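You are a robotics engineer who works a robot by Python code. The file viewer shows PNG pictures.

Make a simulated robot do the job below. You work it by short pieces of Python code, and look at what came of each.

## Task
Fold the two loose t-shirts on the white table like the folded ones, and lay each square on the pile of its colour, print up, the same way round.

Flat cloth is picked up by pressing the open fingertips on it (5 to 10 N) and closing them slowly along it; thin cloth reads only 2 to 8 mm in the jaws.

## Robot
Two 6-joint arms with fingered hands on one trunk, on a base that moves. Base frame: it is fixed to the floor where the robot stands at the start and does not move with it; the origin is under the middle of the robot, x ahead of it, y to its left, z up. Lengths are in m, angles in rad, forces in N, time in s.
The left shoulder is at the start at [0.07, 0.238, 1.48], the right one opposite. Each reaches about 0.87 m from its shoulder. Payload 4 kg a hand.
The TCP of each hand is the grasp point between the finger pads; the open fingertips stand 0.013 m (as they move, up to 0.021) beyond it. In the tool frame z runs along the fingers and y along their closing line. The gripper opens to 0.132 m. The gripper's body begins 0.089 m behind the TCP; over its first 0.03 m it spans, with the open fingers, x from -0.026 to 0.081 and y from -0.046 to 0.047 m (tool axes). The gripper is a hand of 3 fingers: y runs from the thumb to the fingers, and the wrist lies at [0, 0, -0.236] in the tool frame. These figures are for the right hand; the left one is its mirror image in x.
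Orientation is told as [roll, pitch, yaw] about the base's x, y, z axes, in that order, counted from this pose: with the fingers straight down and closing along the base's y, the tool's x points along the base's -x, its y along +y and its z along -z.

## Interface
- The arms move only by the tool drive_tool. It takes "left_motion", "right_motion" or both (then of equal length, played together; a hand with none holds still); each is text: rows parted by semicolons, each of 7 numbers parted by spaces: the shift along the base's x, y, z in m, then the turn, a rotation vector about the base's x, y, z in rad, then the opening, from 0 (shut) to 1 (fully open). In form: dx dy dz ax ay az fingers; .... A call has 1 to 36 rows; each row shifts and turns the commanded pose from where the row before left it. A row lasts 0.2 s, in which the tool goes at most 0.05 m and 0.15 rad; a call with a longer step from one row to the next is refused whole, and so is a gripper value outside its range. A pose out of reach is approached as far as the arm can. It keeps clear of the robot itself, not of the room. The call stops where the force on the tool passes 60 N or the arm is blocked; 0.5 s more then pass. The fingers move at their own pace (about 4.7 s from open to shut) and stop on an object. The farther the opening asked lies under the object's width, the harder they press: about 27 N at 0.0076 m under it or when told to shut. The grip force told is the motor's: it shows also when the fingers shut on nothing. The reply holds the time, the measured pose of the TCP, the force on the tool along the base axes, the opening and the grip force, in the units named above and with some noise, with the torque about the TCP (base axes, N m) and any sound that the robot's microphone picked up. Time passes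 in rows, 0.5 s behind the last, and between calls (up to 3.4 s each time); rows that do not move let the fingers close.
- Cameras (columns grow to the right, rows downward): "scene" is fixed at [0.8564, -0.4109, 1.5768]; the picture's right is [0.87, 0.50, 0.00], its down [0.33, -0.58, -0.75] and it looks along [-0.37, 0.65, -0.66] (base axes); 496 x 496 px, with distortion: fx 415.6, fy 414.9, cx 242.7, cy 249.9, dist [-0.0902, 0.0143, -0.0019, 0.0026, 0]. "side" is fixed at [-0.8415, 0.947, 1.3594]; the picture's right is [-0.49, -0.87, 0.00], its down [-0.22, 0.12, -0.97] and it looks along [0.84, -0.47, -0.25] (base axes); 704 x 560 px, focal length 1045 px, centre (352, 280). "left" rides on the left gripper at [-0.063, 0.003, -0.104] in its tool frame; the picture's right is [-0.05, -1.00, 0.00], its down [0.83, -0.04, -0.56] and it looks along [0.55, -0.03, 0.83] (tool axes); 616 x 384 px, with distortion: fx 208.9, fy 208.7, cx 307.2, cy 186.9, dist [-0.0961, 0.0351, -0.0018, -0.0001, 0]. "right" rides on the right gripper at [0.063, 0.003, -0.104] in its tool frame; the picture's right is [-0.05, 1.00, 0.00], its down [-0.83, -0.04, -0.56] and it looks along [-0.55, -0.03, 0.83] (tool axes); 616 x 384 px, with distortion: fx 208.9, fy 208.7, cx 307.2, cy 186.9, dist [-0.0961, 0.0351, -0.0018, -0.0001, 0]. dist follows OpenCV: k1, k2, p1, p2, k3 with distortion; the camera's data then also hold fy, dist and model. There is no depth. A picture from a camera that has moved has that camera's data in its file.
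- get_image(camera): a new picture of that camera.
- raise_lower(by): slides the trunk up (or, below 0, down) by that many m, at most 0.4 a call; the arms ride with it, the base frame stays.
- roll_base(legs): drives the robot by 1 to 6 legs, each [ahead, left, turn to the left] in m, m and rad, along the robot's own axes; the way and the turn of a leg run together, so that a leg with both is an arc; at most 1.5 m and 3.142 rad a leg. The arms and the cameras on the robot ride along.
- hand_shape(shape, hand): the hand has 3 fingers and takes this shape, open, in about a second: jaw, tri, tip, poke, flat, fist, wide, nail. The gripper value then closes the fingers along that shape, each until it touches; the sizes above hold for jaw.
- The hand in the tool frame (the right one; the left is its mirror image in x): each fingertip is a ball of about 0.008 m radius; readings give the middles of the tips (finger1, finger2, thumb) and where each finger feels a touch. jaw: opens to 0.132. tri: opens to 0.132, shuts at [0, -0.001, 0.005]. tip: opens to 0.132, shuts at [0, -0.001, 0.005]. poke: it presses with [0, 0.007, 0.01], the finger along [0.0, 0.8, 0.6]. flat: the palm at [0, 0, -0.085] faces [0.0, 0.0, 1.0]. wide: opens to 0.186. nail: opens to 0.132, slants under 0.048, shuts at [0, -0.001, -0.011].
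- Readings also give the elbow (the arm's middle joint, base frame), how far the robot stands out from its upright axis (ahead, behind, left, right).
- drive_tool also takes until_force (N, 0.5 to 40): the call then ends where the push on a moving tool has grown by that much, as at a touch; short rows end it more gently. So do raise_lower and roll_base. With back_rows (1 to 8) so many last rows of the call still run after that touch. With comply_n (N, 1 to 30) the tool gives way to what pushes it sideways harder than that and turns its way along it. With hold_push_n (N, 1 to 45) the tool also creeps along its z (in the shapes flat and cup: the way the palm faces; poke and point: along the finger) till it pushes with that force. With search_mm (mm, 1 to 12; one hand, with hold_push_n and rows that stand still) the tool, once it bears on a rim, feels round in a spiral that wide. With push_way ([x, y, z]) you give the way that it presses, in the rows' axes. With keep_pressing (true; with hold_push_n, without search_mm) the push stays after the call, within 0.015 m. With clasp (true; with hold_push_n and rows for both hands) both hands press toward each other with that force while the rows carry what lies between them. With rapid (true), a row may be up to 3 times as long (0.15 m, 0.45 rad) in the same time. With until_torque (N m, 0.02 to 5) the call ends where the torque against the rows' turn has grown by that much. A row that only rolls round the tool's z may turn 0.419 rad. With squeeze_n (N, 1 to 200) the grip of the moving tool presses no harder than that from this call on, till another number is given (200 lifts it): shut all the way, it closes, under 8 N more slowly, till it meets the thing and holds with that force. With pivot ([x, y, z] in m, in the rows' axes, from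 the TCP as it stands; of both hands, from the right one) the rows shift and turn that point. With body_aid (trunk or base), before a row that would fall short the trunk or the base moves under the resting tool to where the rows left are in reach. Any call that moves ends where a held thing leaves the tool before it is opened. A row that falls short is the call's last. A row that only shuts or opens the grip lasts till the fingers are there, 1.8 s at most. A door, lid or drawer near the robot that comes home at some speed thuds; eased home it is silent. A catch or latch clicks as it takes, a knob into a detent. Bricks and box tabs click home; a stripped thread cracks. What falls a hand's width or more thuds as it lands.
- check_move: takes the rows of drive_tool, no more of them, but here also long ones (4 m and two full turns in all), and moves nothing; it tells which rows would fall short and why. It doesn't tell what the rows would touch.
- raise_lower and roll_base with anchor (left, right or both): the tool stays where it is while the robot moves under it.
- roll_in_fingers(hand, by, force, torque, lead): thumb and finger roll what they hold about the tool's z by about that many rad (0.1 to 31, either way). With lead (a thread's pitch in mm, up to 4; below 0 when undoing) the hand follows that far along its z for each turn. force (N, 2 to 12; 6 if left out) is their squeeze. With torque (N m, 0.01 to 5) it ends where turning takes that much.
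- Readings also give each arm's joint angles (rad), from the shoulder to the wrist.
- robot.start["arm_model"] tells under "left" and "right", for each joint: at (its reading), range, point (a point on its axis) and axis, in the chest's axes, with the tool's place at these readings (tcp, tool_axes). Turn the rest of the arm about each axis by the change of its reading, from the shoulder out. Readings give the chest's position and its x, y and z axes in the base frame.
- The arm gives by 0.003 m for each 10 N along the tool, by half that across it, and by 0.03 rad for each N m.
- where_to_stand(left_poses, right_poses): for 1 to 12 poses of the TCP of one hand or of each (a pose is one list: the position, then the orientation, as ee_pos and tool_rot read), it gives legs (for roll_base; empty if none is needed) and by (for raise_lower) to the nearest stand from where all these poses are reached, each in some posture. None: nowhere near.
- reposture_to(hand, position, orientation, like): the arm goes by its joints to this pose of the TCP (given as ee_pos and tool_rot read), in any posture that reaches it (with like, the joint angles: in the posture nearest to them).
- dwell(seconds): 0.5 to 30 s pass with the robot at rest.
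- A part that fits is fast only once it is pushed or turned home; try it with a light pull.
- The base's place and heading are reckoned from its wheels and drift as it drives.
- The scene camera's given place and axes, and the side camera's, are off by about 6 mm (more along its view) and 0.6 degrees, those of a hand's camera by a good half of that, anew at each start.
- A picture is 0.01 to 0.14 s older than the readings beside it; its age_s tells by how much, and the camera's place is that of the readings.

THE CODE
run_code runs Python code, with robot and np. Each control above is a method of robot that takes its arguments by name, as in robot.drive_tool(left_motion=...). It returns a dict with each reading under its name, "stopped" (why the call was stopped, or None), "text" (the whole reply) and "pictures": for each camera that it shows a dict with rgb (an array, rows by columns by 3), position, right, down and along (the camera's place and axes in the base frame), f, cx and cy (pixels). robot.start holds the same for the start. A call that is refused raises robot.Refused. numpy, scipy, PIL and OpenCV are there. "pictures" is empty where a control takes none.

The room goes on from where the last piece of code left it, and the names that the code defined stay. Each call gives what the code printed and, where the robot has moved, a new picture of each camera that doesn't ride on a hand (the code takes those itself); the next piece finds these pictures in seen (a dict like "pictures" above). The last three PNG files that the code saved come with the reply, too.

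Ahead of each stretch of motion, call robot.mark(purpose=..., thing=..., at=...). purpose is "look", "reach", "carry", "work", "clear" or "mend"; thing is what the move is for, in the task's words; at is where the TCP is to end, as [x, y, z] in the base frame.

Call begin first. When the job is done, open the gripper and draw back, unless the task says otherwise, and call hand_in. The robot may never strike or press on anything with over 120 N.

Request:
begin()

```text
The code runs in /workdir/runs/start0.
t: 0.0
left_ee_pos: [0.3697, 0.4091, 1.0931]
left_tool_rot: [-0.002, 0.002, 0.002]
left_ft_force: [0.0, 0.0, 0.0]
left_moment: [0.0, 0.0, 0.0]
left_gripper_width: 0.1318
left_grip_force: 0.1
left_shape: jaw
left_fingertips: [[-0.012, 0.0751, 0.0044], [0.0124, 0.0743, 0.005], [-0.0006, -0.0746, 0.0033]]
left_joint angles: [-0.185, 1.079, 0.0, 2.079, 1.051, -1.637, 2.016]
left_elbow: [0.072, 0.52, 1.325]
right_ee_pos: [0.4326, -0.2367, 1.0311]
right_tool_rot: [0.0, 0.002, 0.0]
right_ft_force: [0.0, 0.0, 0.0]
right_moment: [0.0, 0.0, 0.0]
right_gripper_width: 0.1318
right_grip_force: 0.0
right_shape: jaw
right_fingertips: [[0.0116, 0.0741, 0.0049], [-0.0122, 0.0739, 0.0054], [-0.0002, -0.0748, 0.0032]]
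right_joint angles: [0.099, 0.0, 0.0, 1.902, 0.0, -2.002, -1.571]
right_elbow: [0.132, -0.238, 1.164]
trunk travel left (down, up): [-0.925, 0.015]
robot x, y, heading: [-0.0039, -0.001, -0.002]
stands out: [0.47, 0.24, 0.6, 0.32]
chest position: [0.0025, 0.0014, 1.4793]
chest axes: [[1.0, 0.0, -0.0017], [0.0, 1.0, -0.0009], [0.0017, 0.0009, 1.0]]
at 0 s; pictures: scene, side
```

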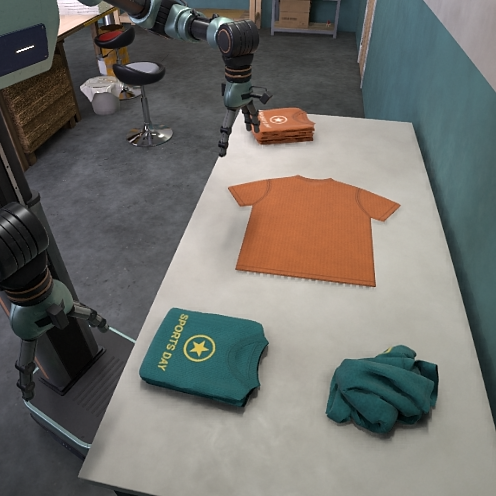

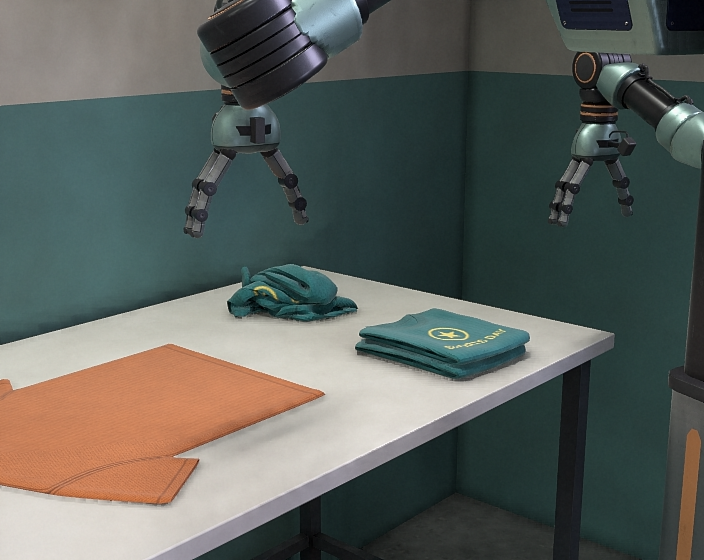

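```python
import numpy as np, cv2, json, os
from PIL import Image
print(robot.start.keys())
P={}
for c in ['scene','side','left','right']:
    r=robot.get_image(camera=c)
    p=r['pictures'][c]; P[c]=p
    print(c,{k:(v if k!='rgb' else v.shape) for k,v in p.items()})
def save(name,rgb,s=1,box=None):
    im=Image.fromarray(np.asarray(rgb).astype(np.uint8))
    if box: im=im.crop(box)
    if s!=1: im=im.resize((int(im.width*s),int(im.height*s)),Image.LANCZOS)
    im.save(name)
save('a.png',P['scene']['rgb'],2.5)
save('b.png',P['left']['rgb'],2)
save('c.png',P['right']['rgb'],2)
print(robot.start['arm_model'])
```

```text
dict_keys(['stopped', 'text', 't', 'left_ee_pos', 'left_tool_rot', 'left_ft_force', 'left_moment', 'left_gripper_width', 'left_grip_force', 'left_shape', 'left_fingertips', 'left_joint angles', 'left_elbow', 'right_ee_pos', 'right_tool_rot', 'right_ft_force', 'right_moment', 'right_gripper_width', 'right_grip_force', 'right_shape', 'right_fingertips', 'right_joint angles', 'right_elbow', 'trunk travel left (down, up)', 'robot x, y, heading', 'stands out', 'chest position', 'chest axes', 'pictures', 'arm_model'])
scene {'position': array([ 0.8564, -0.4109,  1.5768]), 'right': array([0.8658, 0.5003, 0.    ]), 'down': array([ 0.3326, -0.5756, -0.747 ]), 'along': array([-0.3737,  0.6468, -0.6648]), 'f': 415.6, 'cx': 242.7, 'cy': 249.9, 'fy': 414.9, 'dist': array([-0.0902,  0.0143, -0.0019,  0.0026,  0.    ]), 'model': 'radial', 'age_s': 0.015, 'rgb': (496, 496, 3)}
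side {'position': array([-0.8415,  0.947 ,  1.3594]), 'right': array([-0.4906, -0.8714,  0.    ]), 'down': array([-0.2199,  0.1238, -0.9676]), 'along': array([ 0.8432, -0.4747, -0.2524]), 'f': 1045.0, 'cx': 352.0, 'cy': 280.0, 'age_s': 0.025, 'rgb': (560, 704, 3)}
left {'position': array([0.4335, 0.4117, 1.1969]), 'right': array([ 0.0544, -0.9985,  0.0025]), 'down': array([-0.8292, -0.0438,  0.5573]), 'along': array([-0.5562, -0.0324, -0.8304]), 'f': 208.9, 'cx': 307.2, 'cy': 186.9, 'fy': 208.7, 'dist': array([-0.0961,  0.0351, -0.0018, -0.0001,  0.    ]), 'model': 'radial', 'age_s': 0.034, 'rgb': (384, 616, 3)}
right {'position': array([ 0.3706, -0.2336,  1.1349]), 'right': array([ 0.0508,  0.9987, -0.0028]), 'down': array([ 0.8315, -0.0408,  0.5539]), 'along': array([ 0.5531, -0.0305, -0.8325]), 'f': 208.9, 'cx': 307.2, 'cy': 186.9, 'fy': 208.7, 'dist': array([-0.0961,  0.0351, -0.0018, -0.0001,  0.    ]), 'model': 'radial', 'age_s': 0.015, 'rgb': (384, 616, 3)}
{'left': {'at': [-0.18483, 1.07792, 0.0, 2.07834, 1.05086, -1.63642, 2.01568], 'range': [[-1.15192, 2.96706], [-0.40143, 2.56563], [0.0, 0.0], [0.03491, 2.51327], [-2.86234, 2.86234], [-2.00713, 2.00713], [-3.00197, 3.00197]], 'point': [[0.0675, 0.1665, 0.0007], [0.0675, 0.2363, 0.0008], [0.0592, 0.321, -0.0439], [0.0693, 0.5188, -0.1535], [0.1723, 0.4986, -0.1616], [0.3656, 0.4068, -0.1473], [0.3657, 0.4068, -0.2023]], 'axis': [[0.0, -1.0, -0.0009], [0.9833, 0.0002, -0.1821], [0.0, 0.0, 0.0], [-0.1604, -0.4723, -0.8667], [-0.9012, 0.4282, -0.0665], [-0.4291, -0.9033, -0.0015], [-0.0014, -0.0009, 1.0]], 'slides': [False, False, False, False, False, False, False], 'tcp': [0.366, 0.407, -0.3837], 'tool_axes': [[-1.0, -0.0014, -0.0014], [-0.0014, 1.0, 0.0009], [0.0014, 0.0009, -1.0]]}, 'right': {'at': [0.09966, 0.00017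, 0.0, 1.90223, 0.00035, -2.00154, -1.5708], 'range': [[-1.15192, 2.96706], [-0.40143, 2.56563], [0.0, 0.0], [0.03491, 2.51327], [-2.86234, 2.86234], [-2.00713, 2.00713], [-3.00197, 3.00197]], 'point': [[0.0675, -0.1693, 0.0004], [0.0675, -0.2391, 0.0003], [0.0772, -0.239, -0.0953], [0.1297, -0.2388, -0.3155], [0.2339, -0.2388, -0.3003], [0.4286, -0.2389, -0.2104], [0.4287, -0.2388, -0.2654]], 'axis': [[0.0, -1.0, -0.0009], [-0.9949, 0.0001, -0.1012], [0.0, 0.0, 0.0], [0.0, -1.0, -0.0007], [0.9077, -0.0003, 0.4195], [0.0002, -1.0, -0.0011], [0.0021, 0.0011, -1.0]], 'slides': [False, False, False, False, False, False, False], 'tcp': [0.4291, -0.2386, -0.4467], 'tool_axes': [[-1.0, -0.0001, -0.0021], [-0.0001, 1.0, 0.0011], [0.0021, 0.0011, -1.0]]}}
at 0 s; pictures: a.png, b.png, c.png
```

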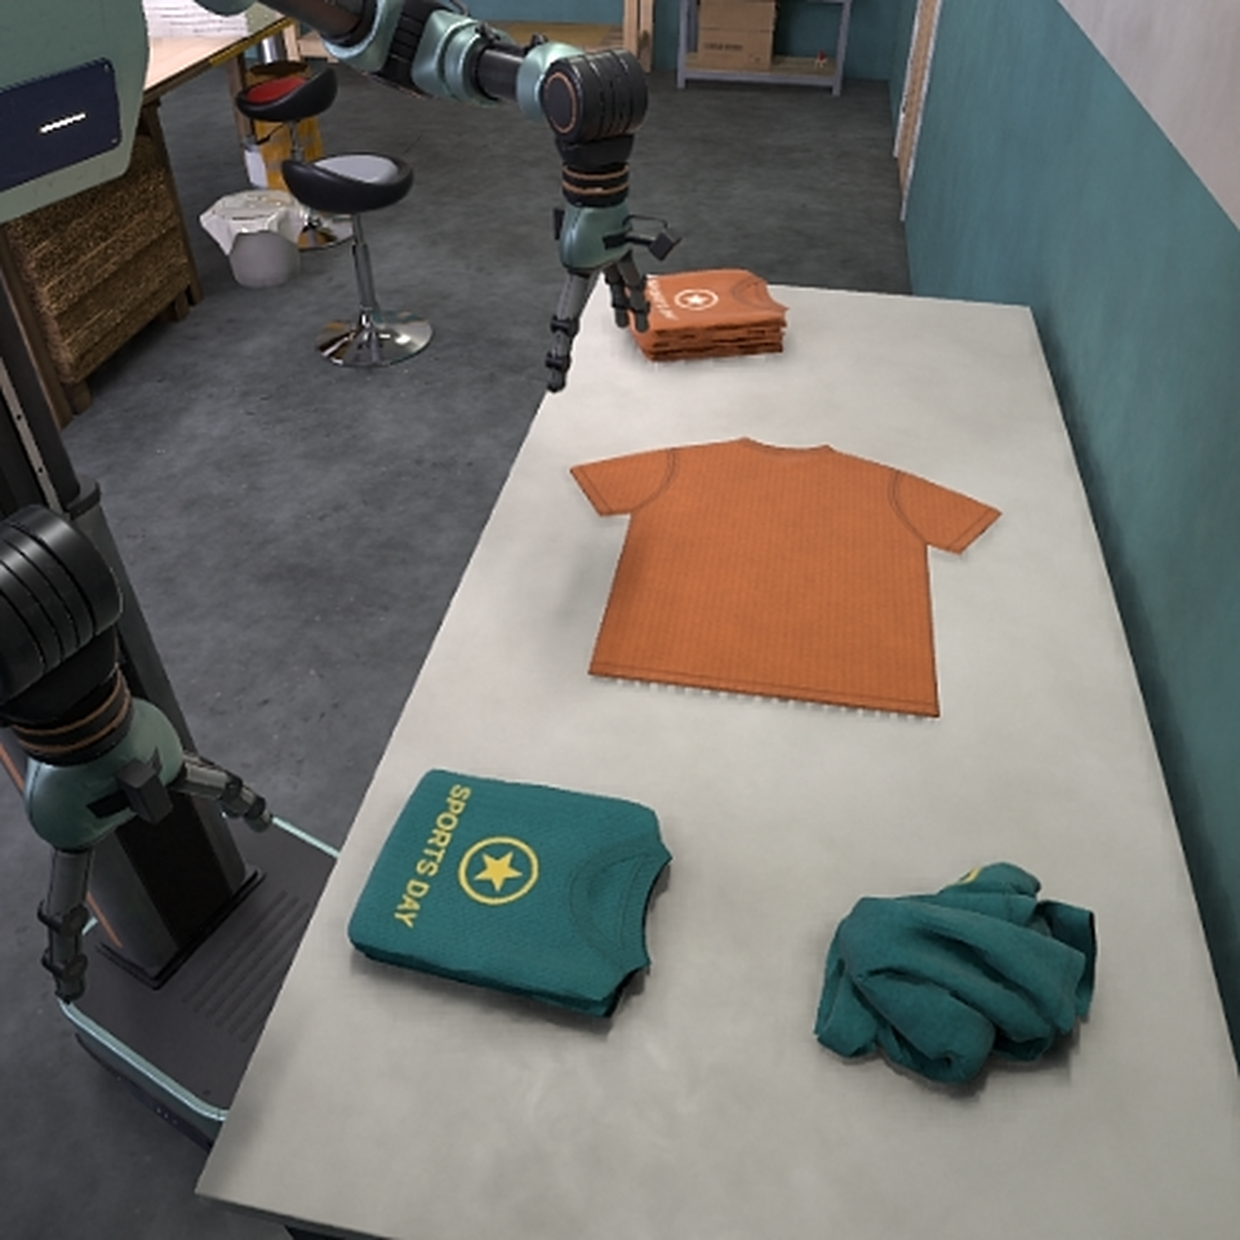

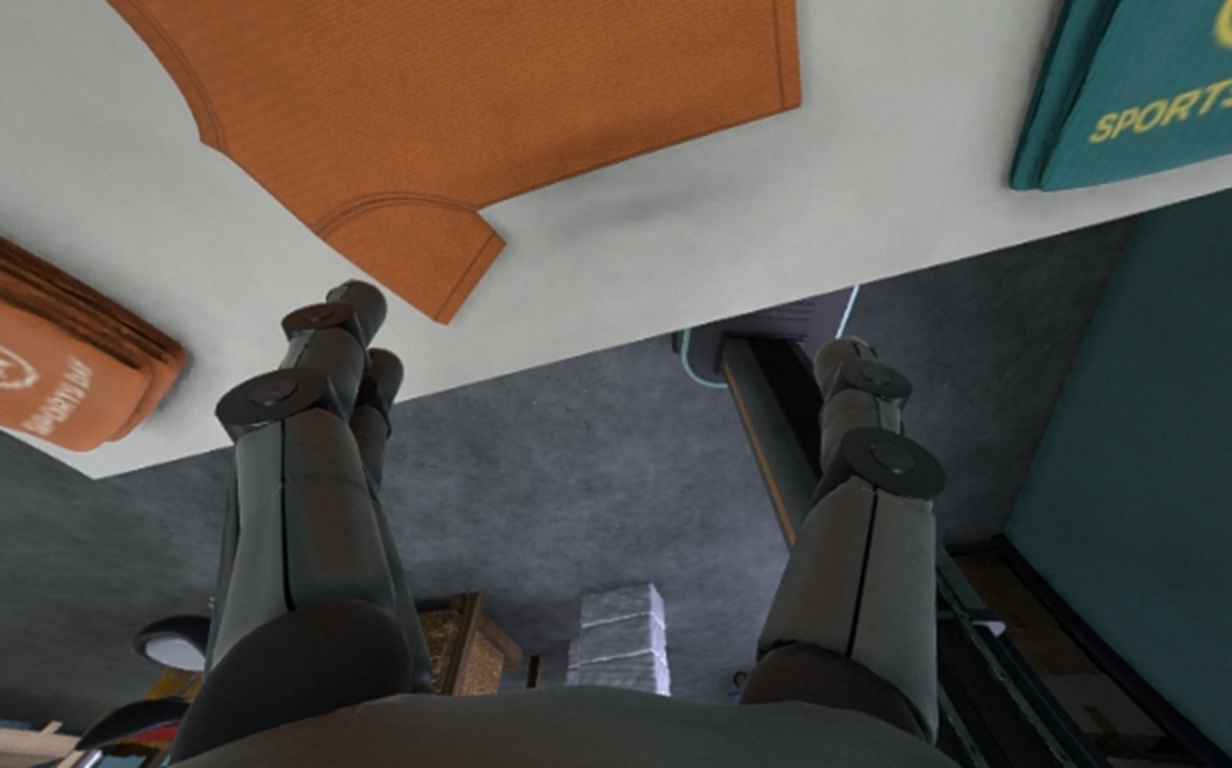

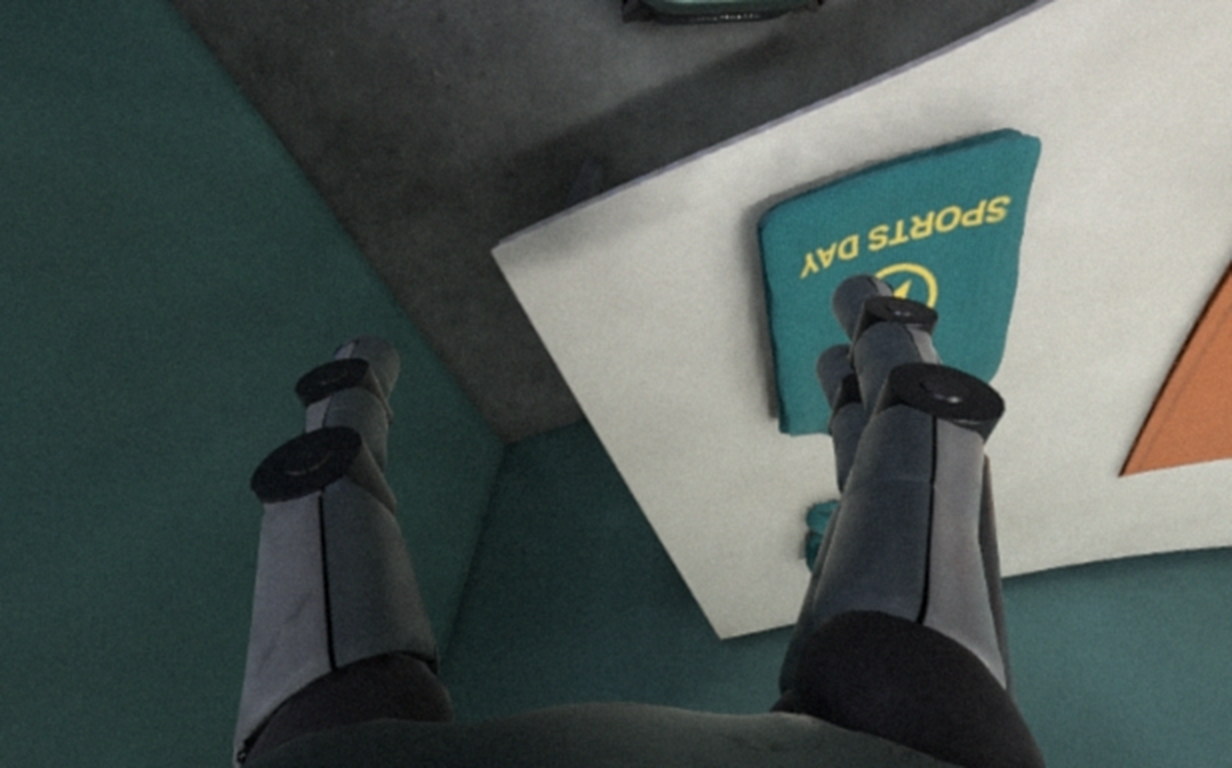

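```python
def Kd(p):
    K=np.array([[p['f'],0,p['cx']],[0,p.get('fy',p['f']),p['cy']],[0,0,1.]])
    d=np.array(p.get('dist',np.zeros(5)),float)
    return K,d
def Rm(p): return np.array([p['right'],p['down'],p['along']],float)
def ray(p,u,v):
    K,d=Kd(p)
    x=cv2.undistortPointsIter(np.array([[[u,v]]],float),K,d,None,None,(cv2.TERM_CRITERIA_COUNT|cv2.TERM_CRITERIA_EPS,100,1e-9))[0,0]
    r=Rm(p).T@np.array([x[0],x[1],1.]); return np.array(p['position'],float),r/np.linalg.norm(r)
def hit(p,u,v,z):
    o,r=ray(p,u,v); return o+r*(z-o[2])/r[2]
def proj(p,X):
    X=np.atleast_2d(np.asarray(X,float)); K,d=Kd(p)
    c=(X-np.array(p['position']))@Rm(p).T
    x=c[:,0]/c[:,2]; y=c[:,1]/c[:,2]; r2=x*x+y*y
    f=1+d[0]*r2+d[1]*r2*r2+d[4]*r2**3
    xd=x*f+2*d[2]*x*y+d[3]*(r2+2*x*x); yd=y*f+d[2]*(r2+2*y*y)+2*d[3]*x*y
    uv=np.stack([K[0,0]*xd+K[0,2],K[1,1]*yd+K[1,2]],1)
    uv[(c[:,2]<=0.01)|(r2>5)]=-1e4
    return uv
def tri(obs):
    A=np.zeros((3,3));b=np.zeros(3);L=[]
    for p,u,v in obs:
        o,r=ray(p,u,v);M=np.eye(3)-np.outer(r,r);A+=M;b+=M@o;L.append((o,M))
    X=np.linalg.solve(A,b); return X,[round(float(np.linalg.norm(M@(X-o))),4) for o,M in L]
S,D,L,R=P['scene'],P['side'],P['left'],P['right']
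def s25(u,v): return (S,(u+.5)/2.5-.5,(v+.5)/2.5-.5)
def h2(p,u,v): return (p,(u+.5)/2-.5,(v+.5)/2-.5)
pts={'hem near':[s25(589,673),(D,325,394),h2(L,801,106)],
'hem far':[s25(939,716),(D,170,344),h2(R,1121,475)],
'sleeve near low':[s25(601,515),(D,199,459),h2(L,506,243)],
'sleeve near up':[s25(570,468),(D,168,504),h2(L,447,324)],
'table corner near right':[s25(196,1190),(D,614,333),h2(R,492,250)],
'table corner far right':[(D,303,264),h2(R,722,639)],
}
for k,o in pts.items(): print(k,*tri(o))
save('a.png',D['rgb'],2)
save('b.png',S['rgb'],6,(120,290,290,430))
save('c.png',S['rgb'],6,(310,325,460,450))
```

```text
hem near [0.44409298 0.26385191 0.80644302] [0.0006, 0.0047, 0.0045]
hem far [0.78565503 0.38642626 0.80058937] [0.0047, 0.0045, 0.0083]
sleeve near low [0.3148904  0.51210362 0.80815519] [0.0027, 0.005, 0.0056]
sleeve near up [0.2231339  0.58586036 0.8045744 ] [0.0046, 0.0053, 0.0075]
table corner near right [ 0.4703198  -0.33353246  0.80071594] [0.0009, 0.007, 0.007]
table corner far right [ 1.19869707 -0.07745687  0.79606532] [0.0058, 0.0058]
at 0 s; pictures: a.png, b.png, c.png
```

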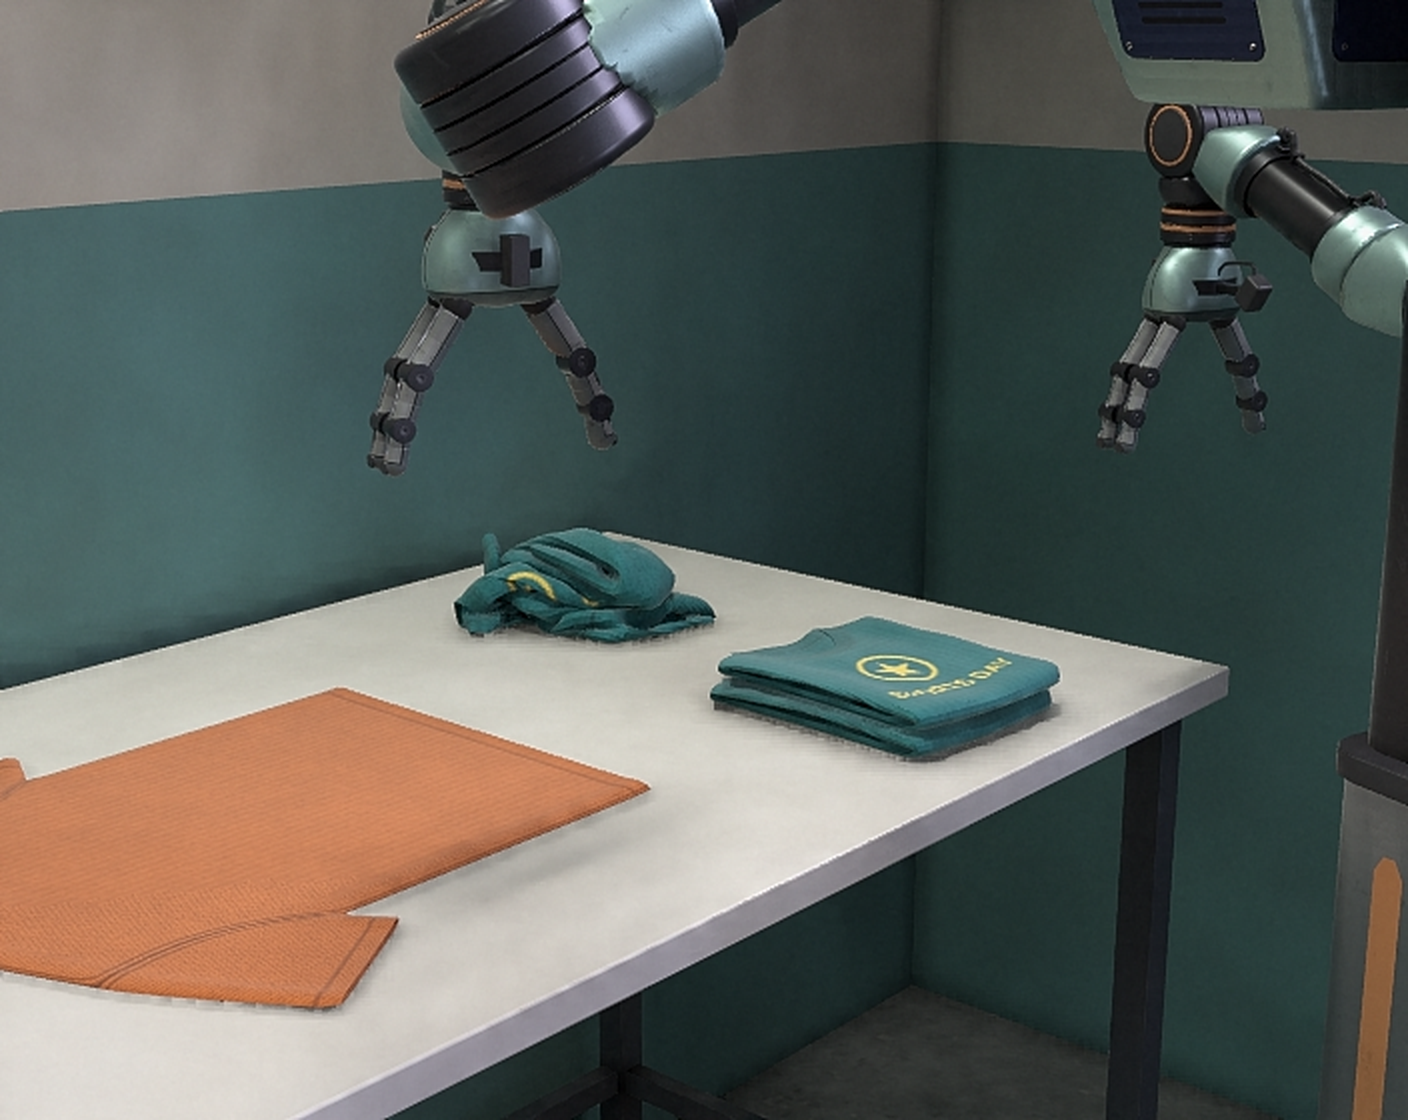

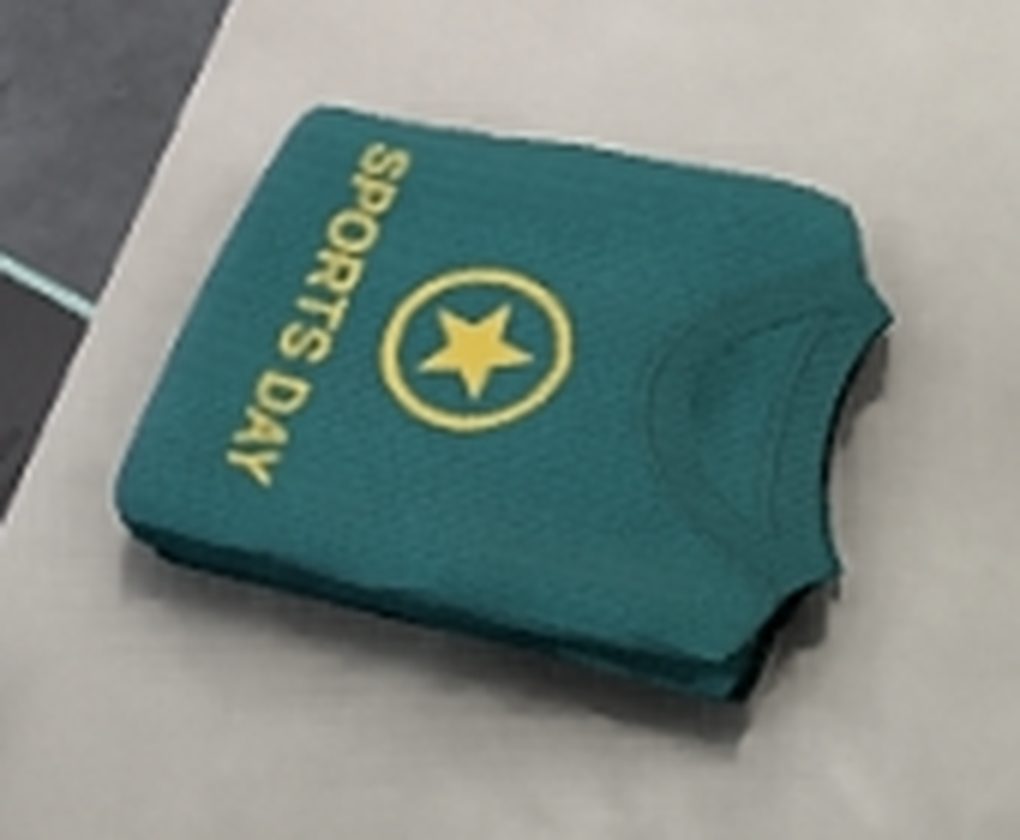

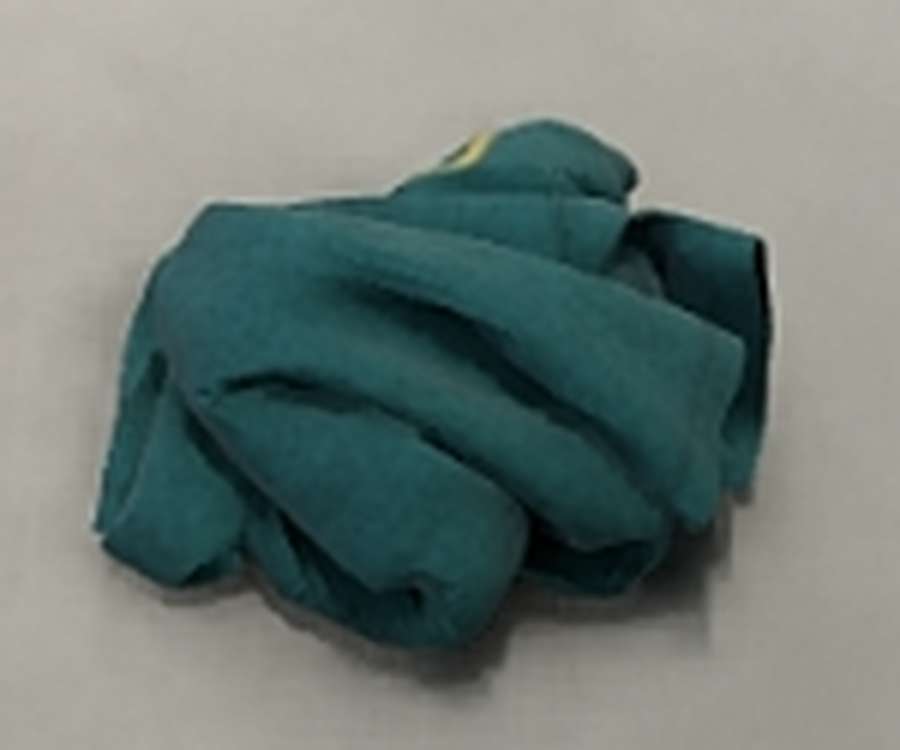

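```python
ZT=0.80
for n,o in {'NR':s25(196,1190),'FL':s25(1030,307),'ne1':s25(553,392),'ne2':s25(336,857),'fe':s25(1160,730),'NRr':h2(R,492,250),'FRr':h2(R,722,639),'NLl':h2(L,93,479),'nel':h2(L,1232,187),'ner':h2(R,1050,2),'NRd':(D,614,333),'ned':(D,145,559)}.items():
    print(n,hit(*o,ZT).round(3))
a=hit(*s25(196,1190),ZT);b=hit(*s25(553,392),ZT);print(np.degrees(np.arctan2(b[1]-a[1],b[0]-a[0]))-90)
a=hit(*h2(L,1232,187),ZT);b=hit(*h2(L,93,479),ZT);print(np.degrees(np.arctan2(b[1]-a[1],b[0]-a[0]))-90)
a=hit(*h2(R,492,250),ZT);b=hit(*h2(R,1050,2),ZT);print(np.degrees(np.arctan2(b[1]-a[1],b[0]-a[0]))-90)
a=hit(D,614,333,ZT);b=hit(D,145,559,ZT);print(np.degrees(np.arctan2(b[1]-a[1],b[0]-a[0]))-90)
```

```text
NR [ 0.469 -0.333  0.8  ]
FL [0.642 1.452 0.8  ]
ne1 [0.082 0.764 0.8  ]
ne2 [ 0.365 -0.053  0.8  ]
fe [0.994 0.488 0.8  ]
NRr [ 0.467 -0.34   0.8  ]
FRr [ 1.174 -0.083  0.8  ]
NLl [-0.062  1.156  0.8  ]
nel [ 0.398 -0.147  0.8  ]
ner [0.33  0.038 0.8  ]
NRd [ 0.474 -0.328  0.8  ]
ned [0.124 0.652 0.8  ]
19.44118510329541
19.416302035846755
19.939055787786728
19.6550028861718
at 0 s; pictures: none, as the robot has not moved
```

```python
TH=np.radians(19.6); O=np.array([0.469,-0.334,0.])
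RT=np.array([[np.cos(TH),-np.sin(TH),0],[np.sin(TH),np.cos(TH),0],[0,0,1]])
def T2B(p): 
    p=np.asarray(p,float); return p@RT.T+O
def B2T(p): return (np.asarray(p,float)-O)@RT
def ortho(p,z=0.805,a=(-0.05,0.82),b=(-0.05,1.8),ppm=800,grid=0.1,name=None,marks=None):
    # picture: up = +a (away), left = +b
    A=np.arange(a[1],a[0],-1/ppm);Bv=np.arange(b[1],b[0],-1/ppm)
    bb,aa=np.meshgrid(Bv,A)
    X=T2B(np.stack([aa.ravel(),bb.ravel(),np.full(aa.size,z)],1))
    uv=proj(p,X).astype(np.float32)
    im=cv2.remap(np.ascontiguousarray(p['rgb']).astype(np.uint8),uv[:,0].reshape(aa.shape),uv[:,1].reshape(aa.shape),cv2.INTER_CUBIC)
    if grid:
        ov=im.copy()
        for g in np.arange(np.ceil(a[0]/grid)*grid,a[1],grid):
            y=int(round((a[1]-g)*ppm));cv2.line(ov,(0,y),(im.shape[1],y),(0,0,255),1)
        for g in np.arange(np.ceil(b[0]/grid)*grid,b[1],grid):
            x=int(round((b[1]-g)*ppm));cv2.line(ov,(x,0),(x,im.shape[0]),(0,0,255),1)
        im=cv2.addWeighted(ov,0.3,im,0.7,0)
        for g in np.arange(np.ceil(a[0]/grid)*grid,a[1],grid):
            y=int(round((a[1]-g)*ppm));cv2.putText(im,'%.2f'%g,(2,y-2),0,0.45,(255,0,0),1)
        for g in np.arange(np.ceil(b[0]/grid)*grid,b[1],grid):
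            x=int(round((b[1]-g)*ppm));cv2.putText(im,'%.2f'%g,(x+2,12),0,0.45,(255,0,0),1)
    for m in (marks or []):
        cv2.circle(im,(int((b[1]-m[1])*ppm),int((a[1]-m[0])*ppm)),4,(255,0,255),-1)
    if name: Image.fromarray(im).save(name)
    return im
ortho(S,name='a.png');ortho(L,name='b.png');ortho(R,z=0.84,a=(-0.05,0.5),b=(-0.05,0.6),ppm=1500,grid=0.05,name='c.png')
for k,o in {'hemN':s25(589,673),'hemF':s25(939,716),'pitN':s25(631,513),'pitF':s25(926,545),'slNlow':s25(601,515),'slNup':s25(570,468),'slFlow':s25(960,553),'slFup':s25(1001,513),'neckN':s25(745,438),'neckF':s25(826,446),'shN':s25(677,448),'shF':s25(899,470)}.items():
    print(k,B2T(hit(*o,0.805)).round(3))
print('robot',B2T([0,0,0]))
```

```text
hemN [0.177 0.572 0.805]
hemF [0.542 0.574 0.805]
pitN [0.173 0.868 0.805]
pitF [0.541 0.868 0.805]
slNlow [0.136 0.857 0.805]
slNup [0.075 0.956 0.805]
slFlow [0.582 0.86  0.805]
slFup [0.641 0.956 0.805]
neckN [0.301 1.076 0.805]
neckF [0.414 1.076 0.805]
shN [0.21  1.033 0.805]
shF [0.513 1.034 0.805]
robot [-0.32978412  0.47197398  0.        ]
at 0 s; pictures: a.png, b.png, c.png
```

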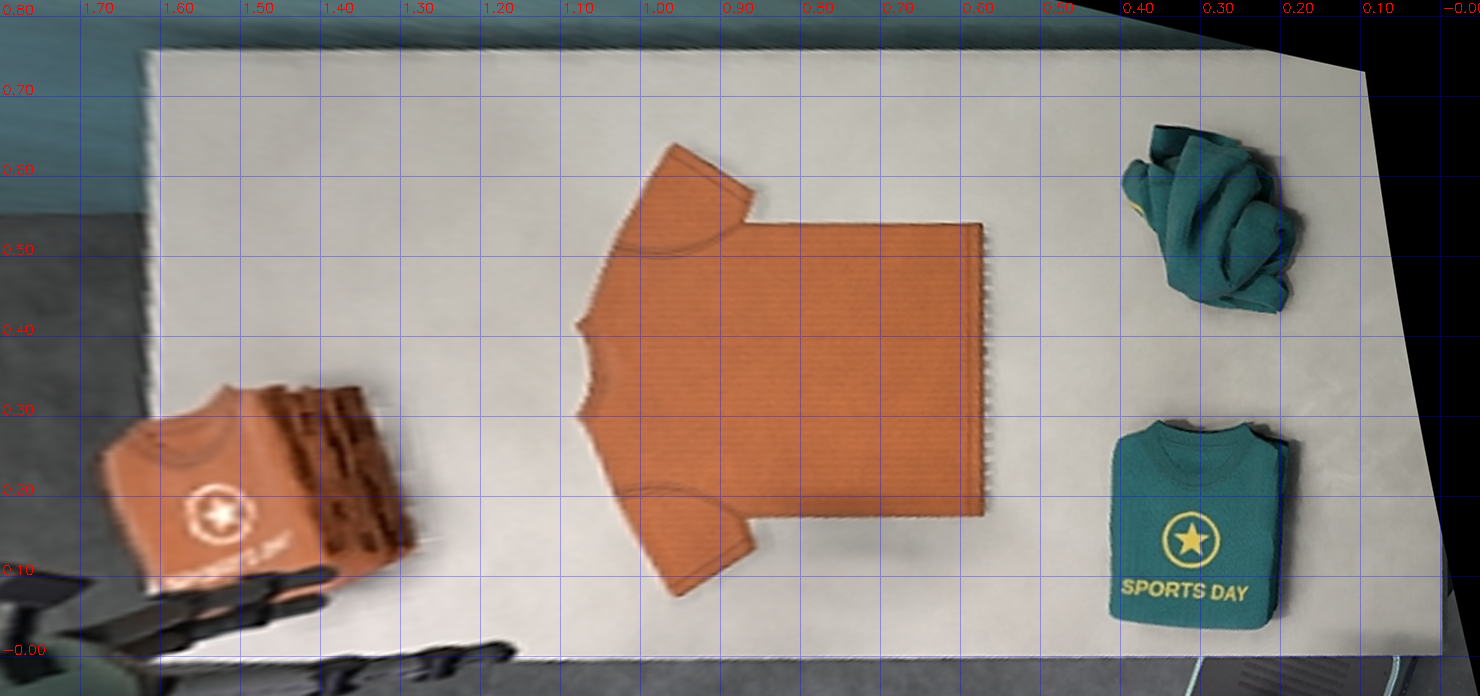

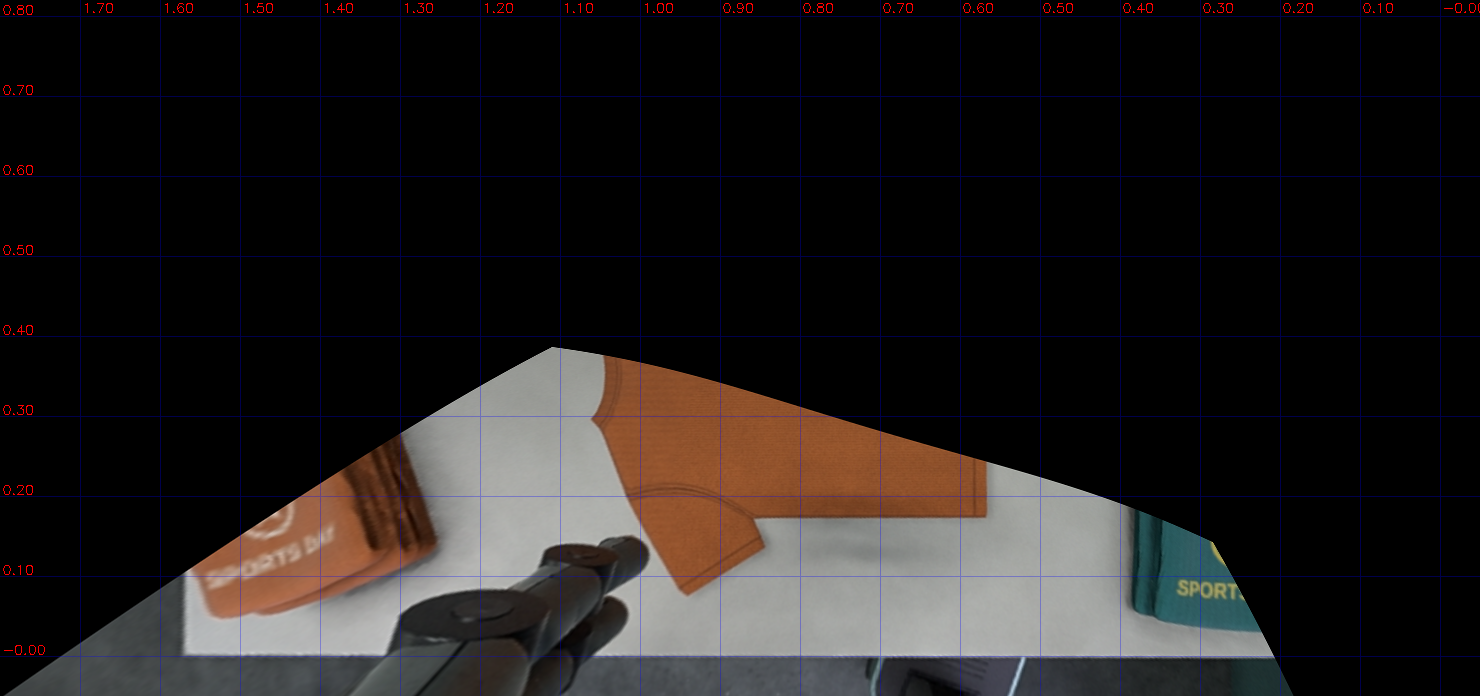

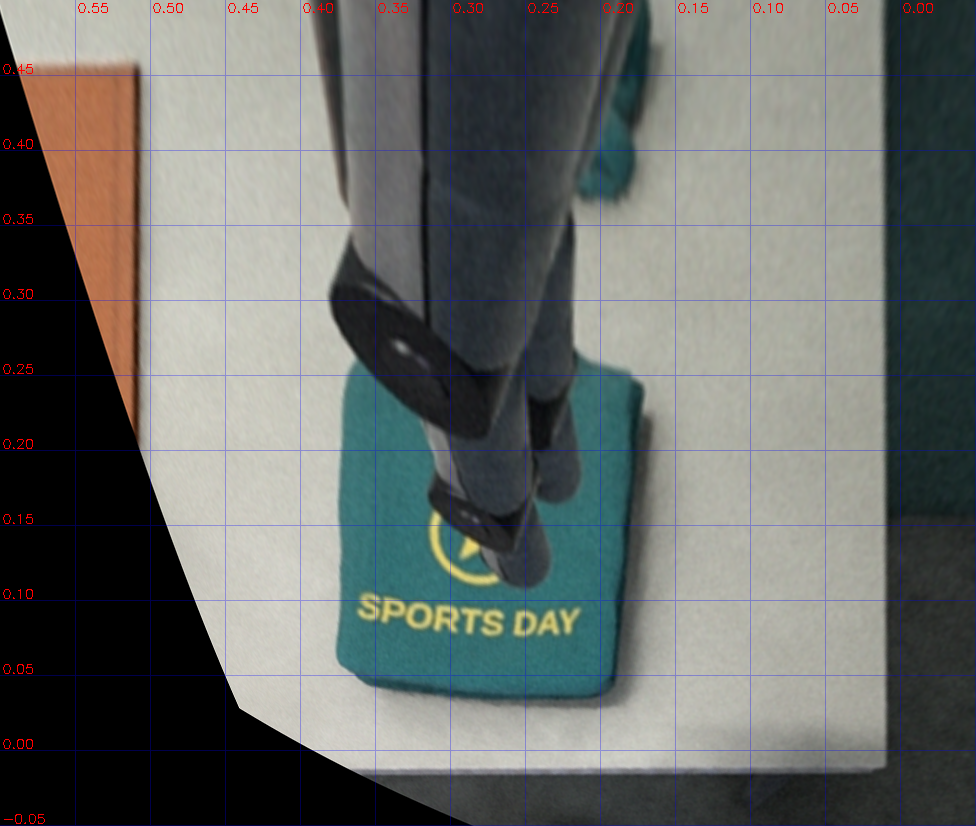

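```python
import time
from scipy.spatial.transform import Rotation as Rot
from scipy.optimize import least_squares
save('a.png',S['rgb'],4,(0,180,160,480))
save('b.png',S['rgb'],8,(200,70,330,170))
save('c.png',D['rgb'],3,(520,0,704,560))
st=robot.start
R0=np.diag([-1.,1,-1])
def rpy2R(r): return Rot.from_euler('xyz',r).as_matrix()@R0
def R2rpy(M): return Rot.from_matrix(M@R0.T).as_euler('xyz')
for h in ['left','right']:
    M=rpy2R(st[h+'_tool_rot']);tips=np.array(st[h+'_ee_pos'])+np.array(st[h+'_fingertips'])@M.T
    print(h,proj(S,tips).round(1),proj(D,tips).round(1))
```

```text
left [[256.8 132.2]
 [248.5 130.4]
 [222.7 154.9]] [[196.2 229.2]
 [204.  233.1]
 [306.  218.2]]
right [[ 93.1 322.8]
 [103.3 328.9]
 [ 27.8 393.3]] [[568.8 222.2]
 [559.1 220. ]
 [632.7 211.4]]
at 0 s; pictures: a.png, b.png, c.png
```

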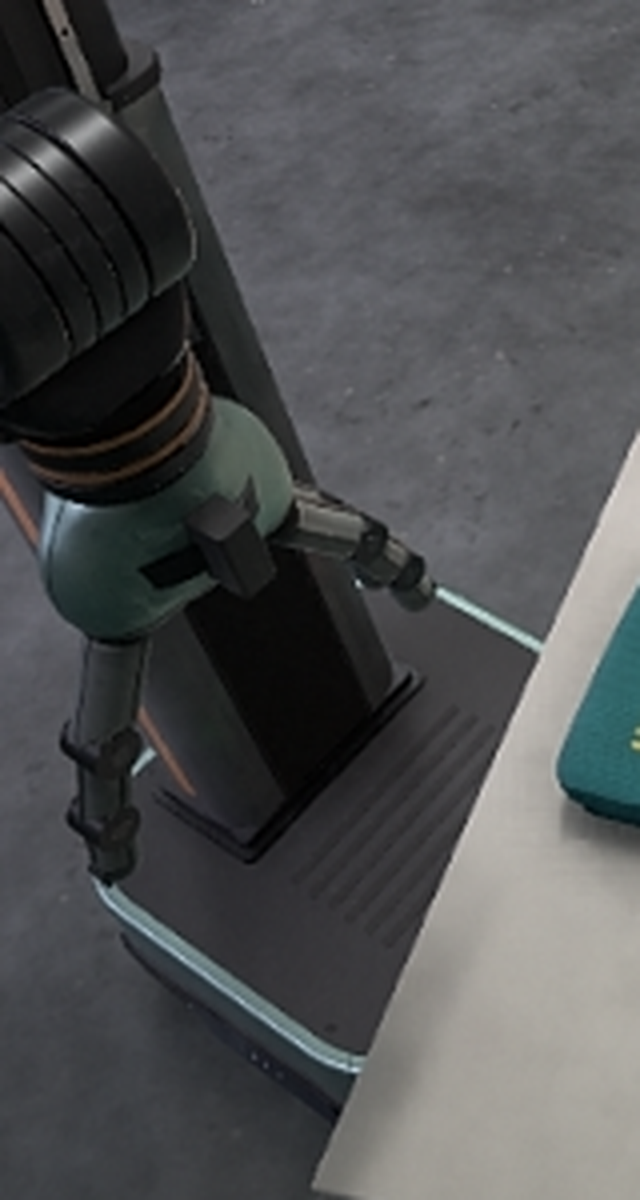

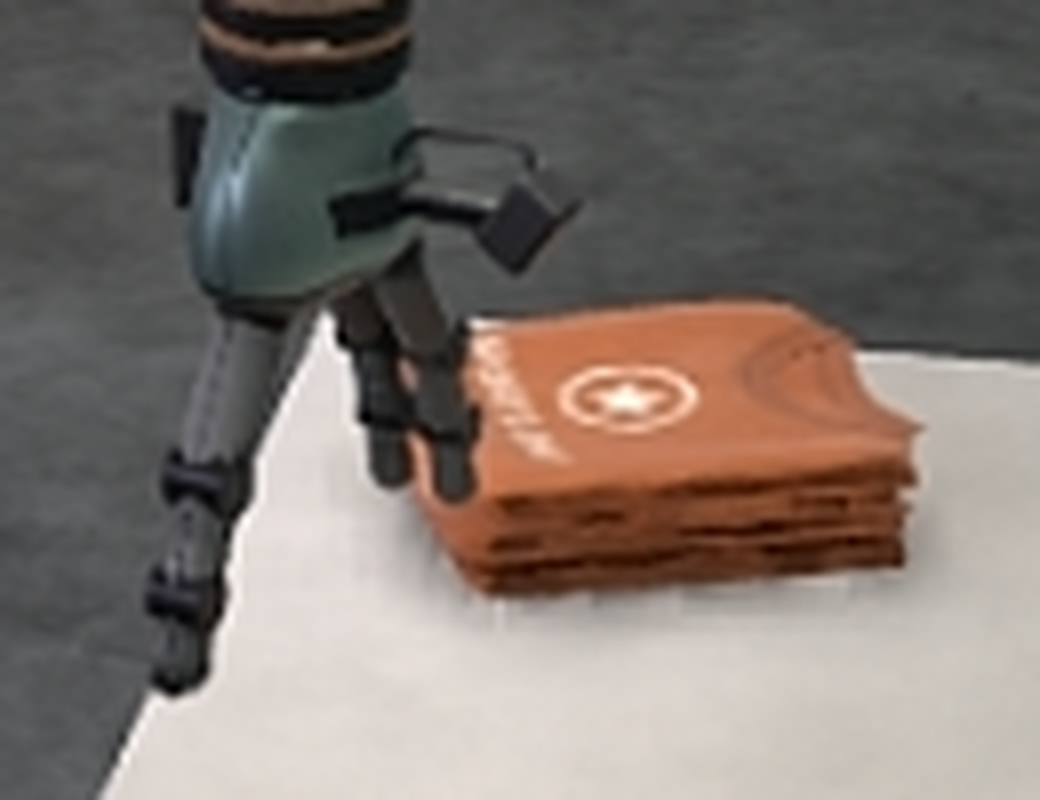

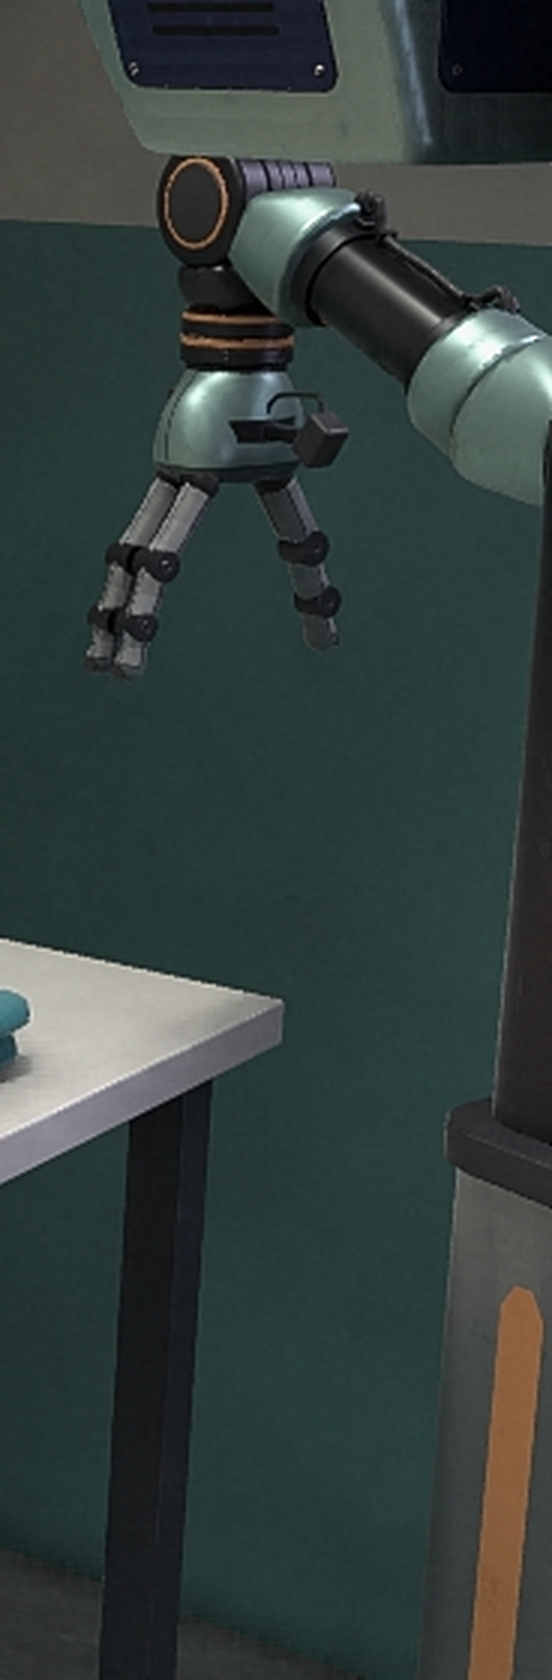

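```python
def adj(p,x):
    q=dict(p);M=Rot.from_rotvec(x[:3]).as_matrix()
    for k in ['right','down','along']: q[k]=M@np.array(p[k])
    q['position']=np.array(p['position'])+x[3:6]; return q
def adjh(p,x):
    # correction given in the camera's own axes
    Rc=Rm(p).T; return adj(p,np.r_[Rc@x[:3],Rc@x[3:6]])
tipsL=np.array(st['left_ee_pos'])+np.array(st['left_fingertips'])@rpy2R(st['left_tool_rot']).T
tipsR=np.array(st['right_ee_pos'])+np.array(st['right_fingertips'])@rpy2R(st['right_tool_rot']).T
def z8(u,v): return (200+(u+.5)/8-.5,70+(v+.5)/8-.5)
def z4(u,v): return ((u+.5)/4-.5,180+(v+.5)/4-.5)
def z3(u,v): return (520+(u+.5)/3-.5,(v+.5)/3-.5)
def zz2(u,v): return ((u+.5)/2-.5,(v+.5)/2-.5)
known=[('S',z8(455,482),tipsL[0]),('S',z8(390,468),tipsL[1]),('S',z8(180,672),tipsL[2]),('S',z4(112,862),tipsR[2]),('S',z4(415,595),tipsR[1]),
('D',z3(130,664),tipsR[0]),('D',z3(99,659),tipsR[1]),('D',z3(320,636),tipsR[2]),('D',zz2(392,461),tipsL[1]),('D',zz2(601,436),tipsL[2])]
def q25(u,v): return s25(u,v)[1:]
pl=[ # (dz, obs)
(0.004,[('S',q25(589,673)),('D',zz2(650,788)),('L',zz2(801,106))]),
(0.004,[('S',q25(939,715)),('D',zz2(339,688)),('R',zz2(1121,475))]),
(0.004,[('S',q25(601,515)),('D',zz2(398,918)),('L',zz2(506,243))]),
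(0.004,[('S',q25(570,468)),('D',zz2(338,1007)),('L',zz2(447,324))]),
(0.004,[('S',q25(745,438)),('L',zz2(201,141))]),
(0.004,[('S',q25(631,513)),('D',zz2(347,913)),('L',zz2(478,210))]),
(0.0,[('S',q25(196,1190)),('D',zz2(1228,666)),('R',zz2(493,250))]),
(0.0,[('D',zz2(606,530)),('R',zz2(722,639))]),
(0.0,[('S',z8(326,314)),('L',zz2(93,479))]),
]
C0={'S':S,'D':D,'L':L,'R':R}
def cams(x): return {k:adjh(C0[k],x[6*i:6*i+6]) for i,k in enumerate('SDLR')}
def res(x):
    C=cams(x);r=[];zt=x[24]
    for c,uv,X in known: r+=list((proj(C[c],X)[0]-uv)/1.0)
    for i,(dz,ob) in enumerate(pl):
        X=np.r_[x[25+2*i:27+2*i],zt+dz]
        for c,uv in ob: r+=list((proj(C[c],X)[0]-uv)/0.7)
    for i,k in enumerate('SDLR'):
        s=1 if i<2 else .55
        r+=list(x[6*i:6*i+3]/(0.007*s))+list(x[6*i+3:6*i+6]/(np.array([.005,.005,.009])*s))
    return np.array(r)
x0=np.r_[np.zeros(24),0.8,np.concatenate([hit(C0[ob[0][0]],*ob[0][1],0.8)[:2] for dz,ob in pl])]
sol=least_squares(res,x0);x=sol.x
print(x[:24].reshape(4,6).round(4),x[24]);print(res(x)[:-24].round(1))
print(B2T(np.c_[x[25:].reshape(-1,2),np.zeros(len(pl))]).round(3))
COR={'scene':x[0:6],'side':x[6:12],'left':x[12:18],'right':x[18:24]}
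C=cams(x)
print('column collar',tri([(C['S'],*z4(160,58)),(C['D'],*z3(448,1115))]))
print('column foot',tri([(C['S'],*z4(250,858)),(C['L'],*zz2(800,345))]))
for z in (0.2,0.25,0.3):
    print(z,[hit(C['S'],*z4(*uv),z).round(2) for uv in [(250,858),(420,680),(105,895),(345,1065),(540,645)]], hit(C['R'],*zz2(720,15),z).round(2))
print('chest bottom',tri([(C['S'],*q25(128,175)),(C['D'],*z3(145,150))]))
```

```text
[[-0.0037 -0.0042  0.0077  0.002   0.0003  0.006 ]
 [-0.0008  0.004  -0.0011  0.0032  0.0003  0.0018]
 [-0.0017 -0.001  -0.0014 -0.0005  0.0008 -0.0025]
 [-0.0013  0.0023  0.0068  0.0028  0.0006 -0.0014]] 0.8000082522117622
[ 0.5 -0.1  0.3 -0.1  0.7 -0.8  0.2 -0.9  0.2  0.5 -0.2  0.5  0.4 -0.1
  0.4 -1.   1.2  1.5 -0.9 -0.7 -0.3 -0.2  0.2 -0.1 -0.2 -0.3 -1.2  0.4
 -0.5 -0.4 -0.   0.9  0.5  0.8  0.1  1.8  0.4 -0.7 -0.2  0.2  0.1 -1.2
 -0.8  1.  -0.3 -0.9  0.2 -0.3 -0.1  0.  -0.4 -0.7  0.3  0.5  0.   0.8
  0.   0.2  0.6 -0.4 -0.2  0.3 -0.3 -0.1  0.1  0.2 -0.   0.2]
[[ 1.740e-01  5.680e-01  0.000e+00]
 [ 5.340e-01  5.660e-01  0.000e+00]
 [ 1.370e-01  8.460e-01  0.000e+00]
 [ 7.400e-02  9.460e-01  0.000e+00]
 [ 2.980e-01  1.065e+00  0.000e+00]
 [ 1.710e-01  8.590e-01  0.000e+00]
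 [-2.000e-03  1.000e-03  0.000e+00]
 [ 7.580e-01 -1.000e-03  0.000e+00]
 [-3.000e-03  1.593e+00  0.000e+00]]
column collar (array([-0.06585513,  0.10090214,  0.96952525]), [0.0011, 0.0011])
column foot (array([-0.07635474, -0.10911957,  0.24679195]), [0.0082, 0.0082])
0.2 [array([-0.1, -0.1,  0.2]), array([-0.1 ,  0.13,  0.2 ]), array([-0.19, -0.2 ,  0.2 ]), array([ 0.12, -0.19,  0.2 ]), array([-0.02,  0.22,  0.2 ])] [ 0.24 -0.03  0.2 ]
0.25 [array([-0.06, -0.11,  0.25]), array([-0.06,  0.11,  0.25]), array([-0.15, -0.2 ,  0.25]), array([ 0.14, -0.2 ,  0.25]), array([0.01, 0.2 , 0.25])] [ 0.25 -0.04  0.25]
0.3 [array([-0.03, -0.12,  0.3 ]), array([-0.03,  0.09,  0.3 ]), array([-0.11, -0.21,  0.3 ]), array([ 0.17, -0.21,  0.3 ]), array([0.04, 0.18, 0.3 ])] [ 0.25 -0.06  0.3 ]
chest bottom (array([0.10352845, 0.12391919, 1.31078881]), [0.0018, 0.0018])
at 0 s; pictures: none, as the robot has not moved
```

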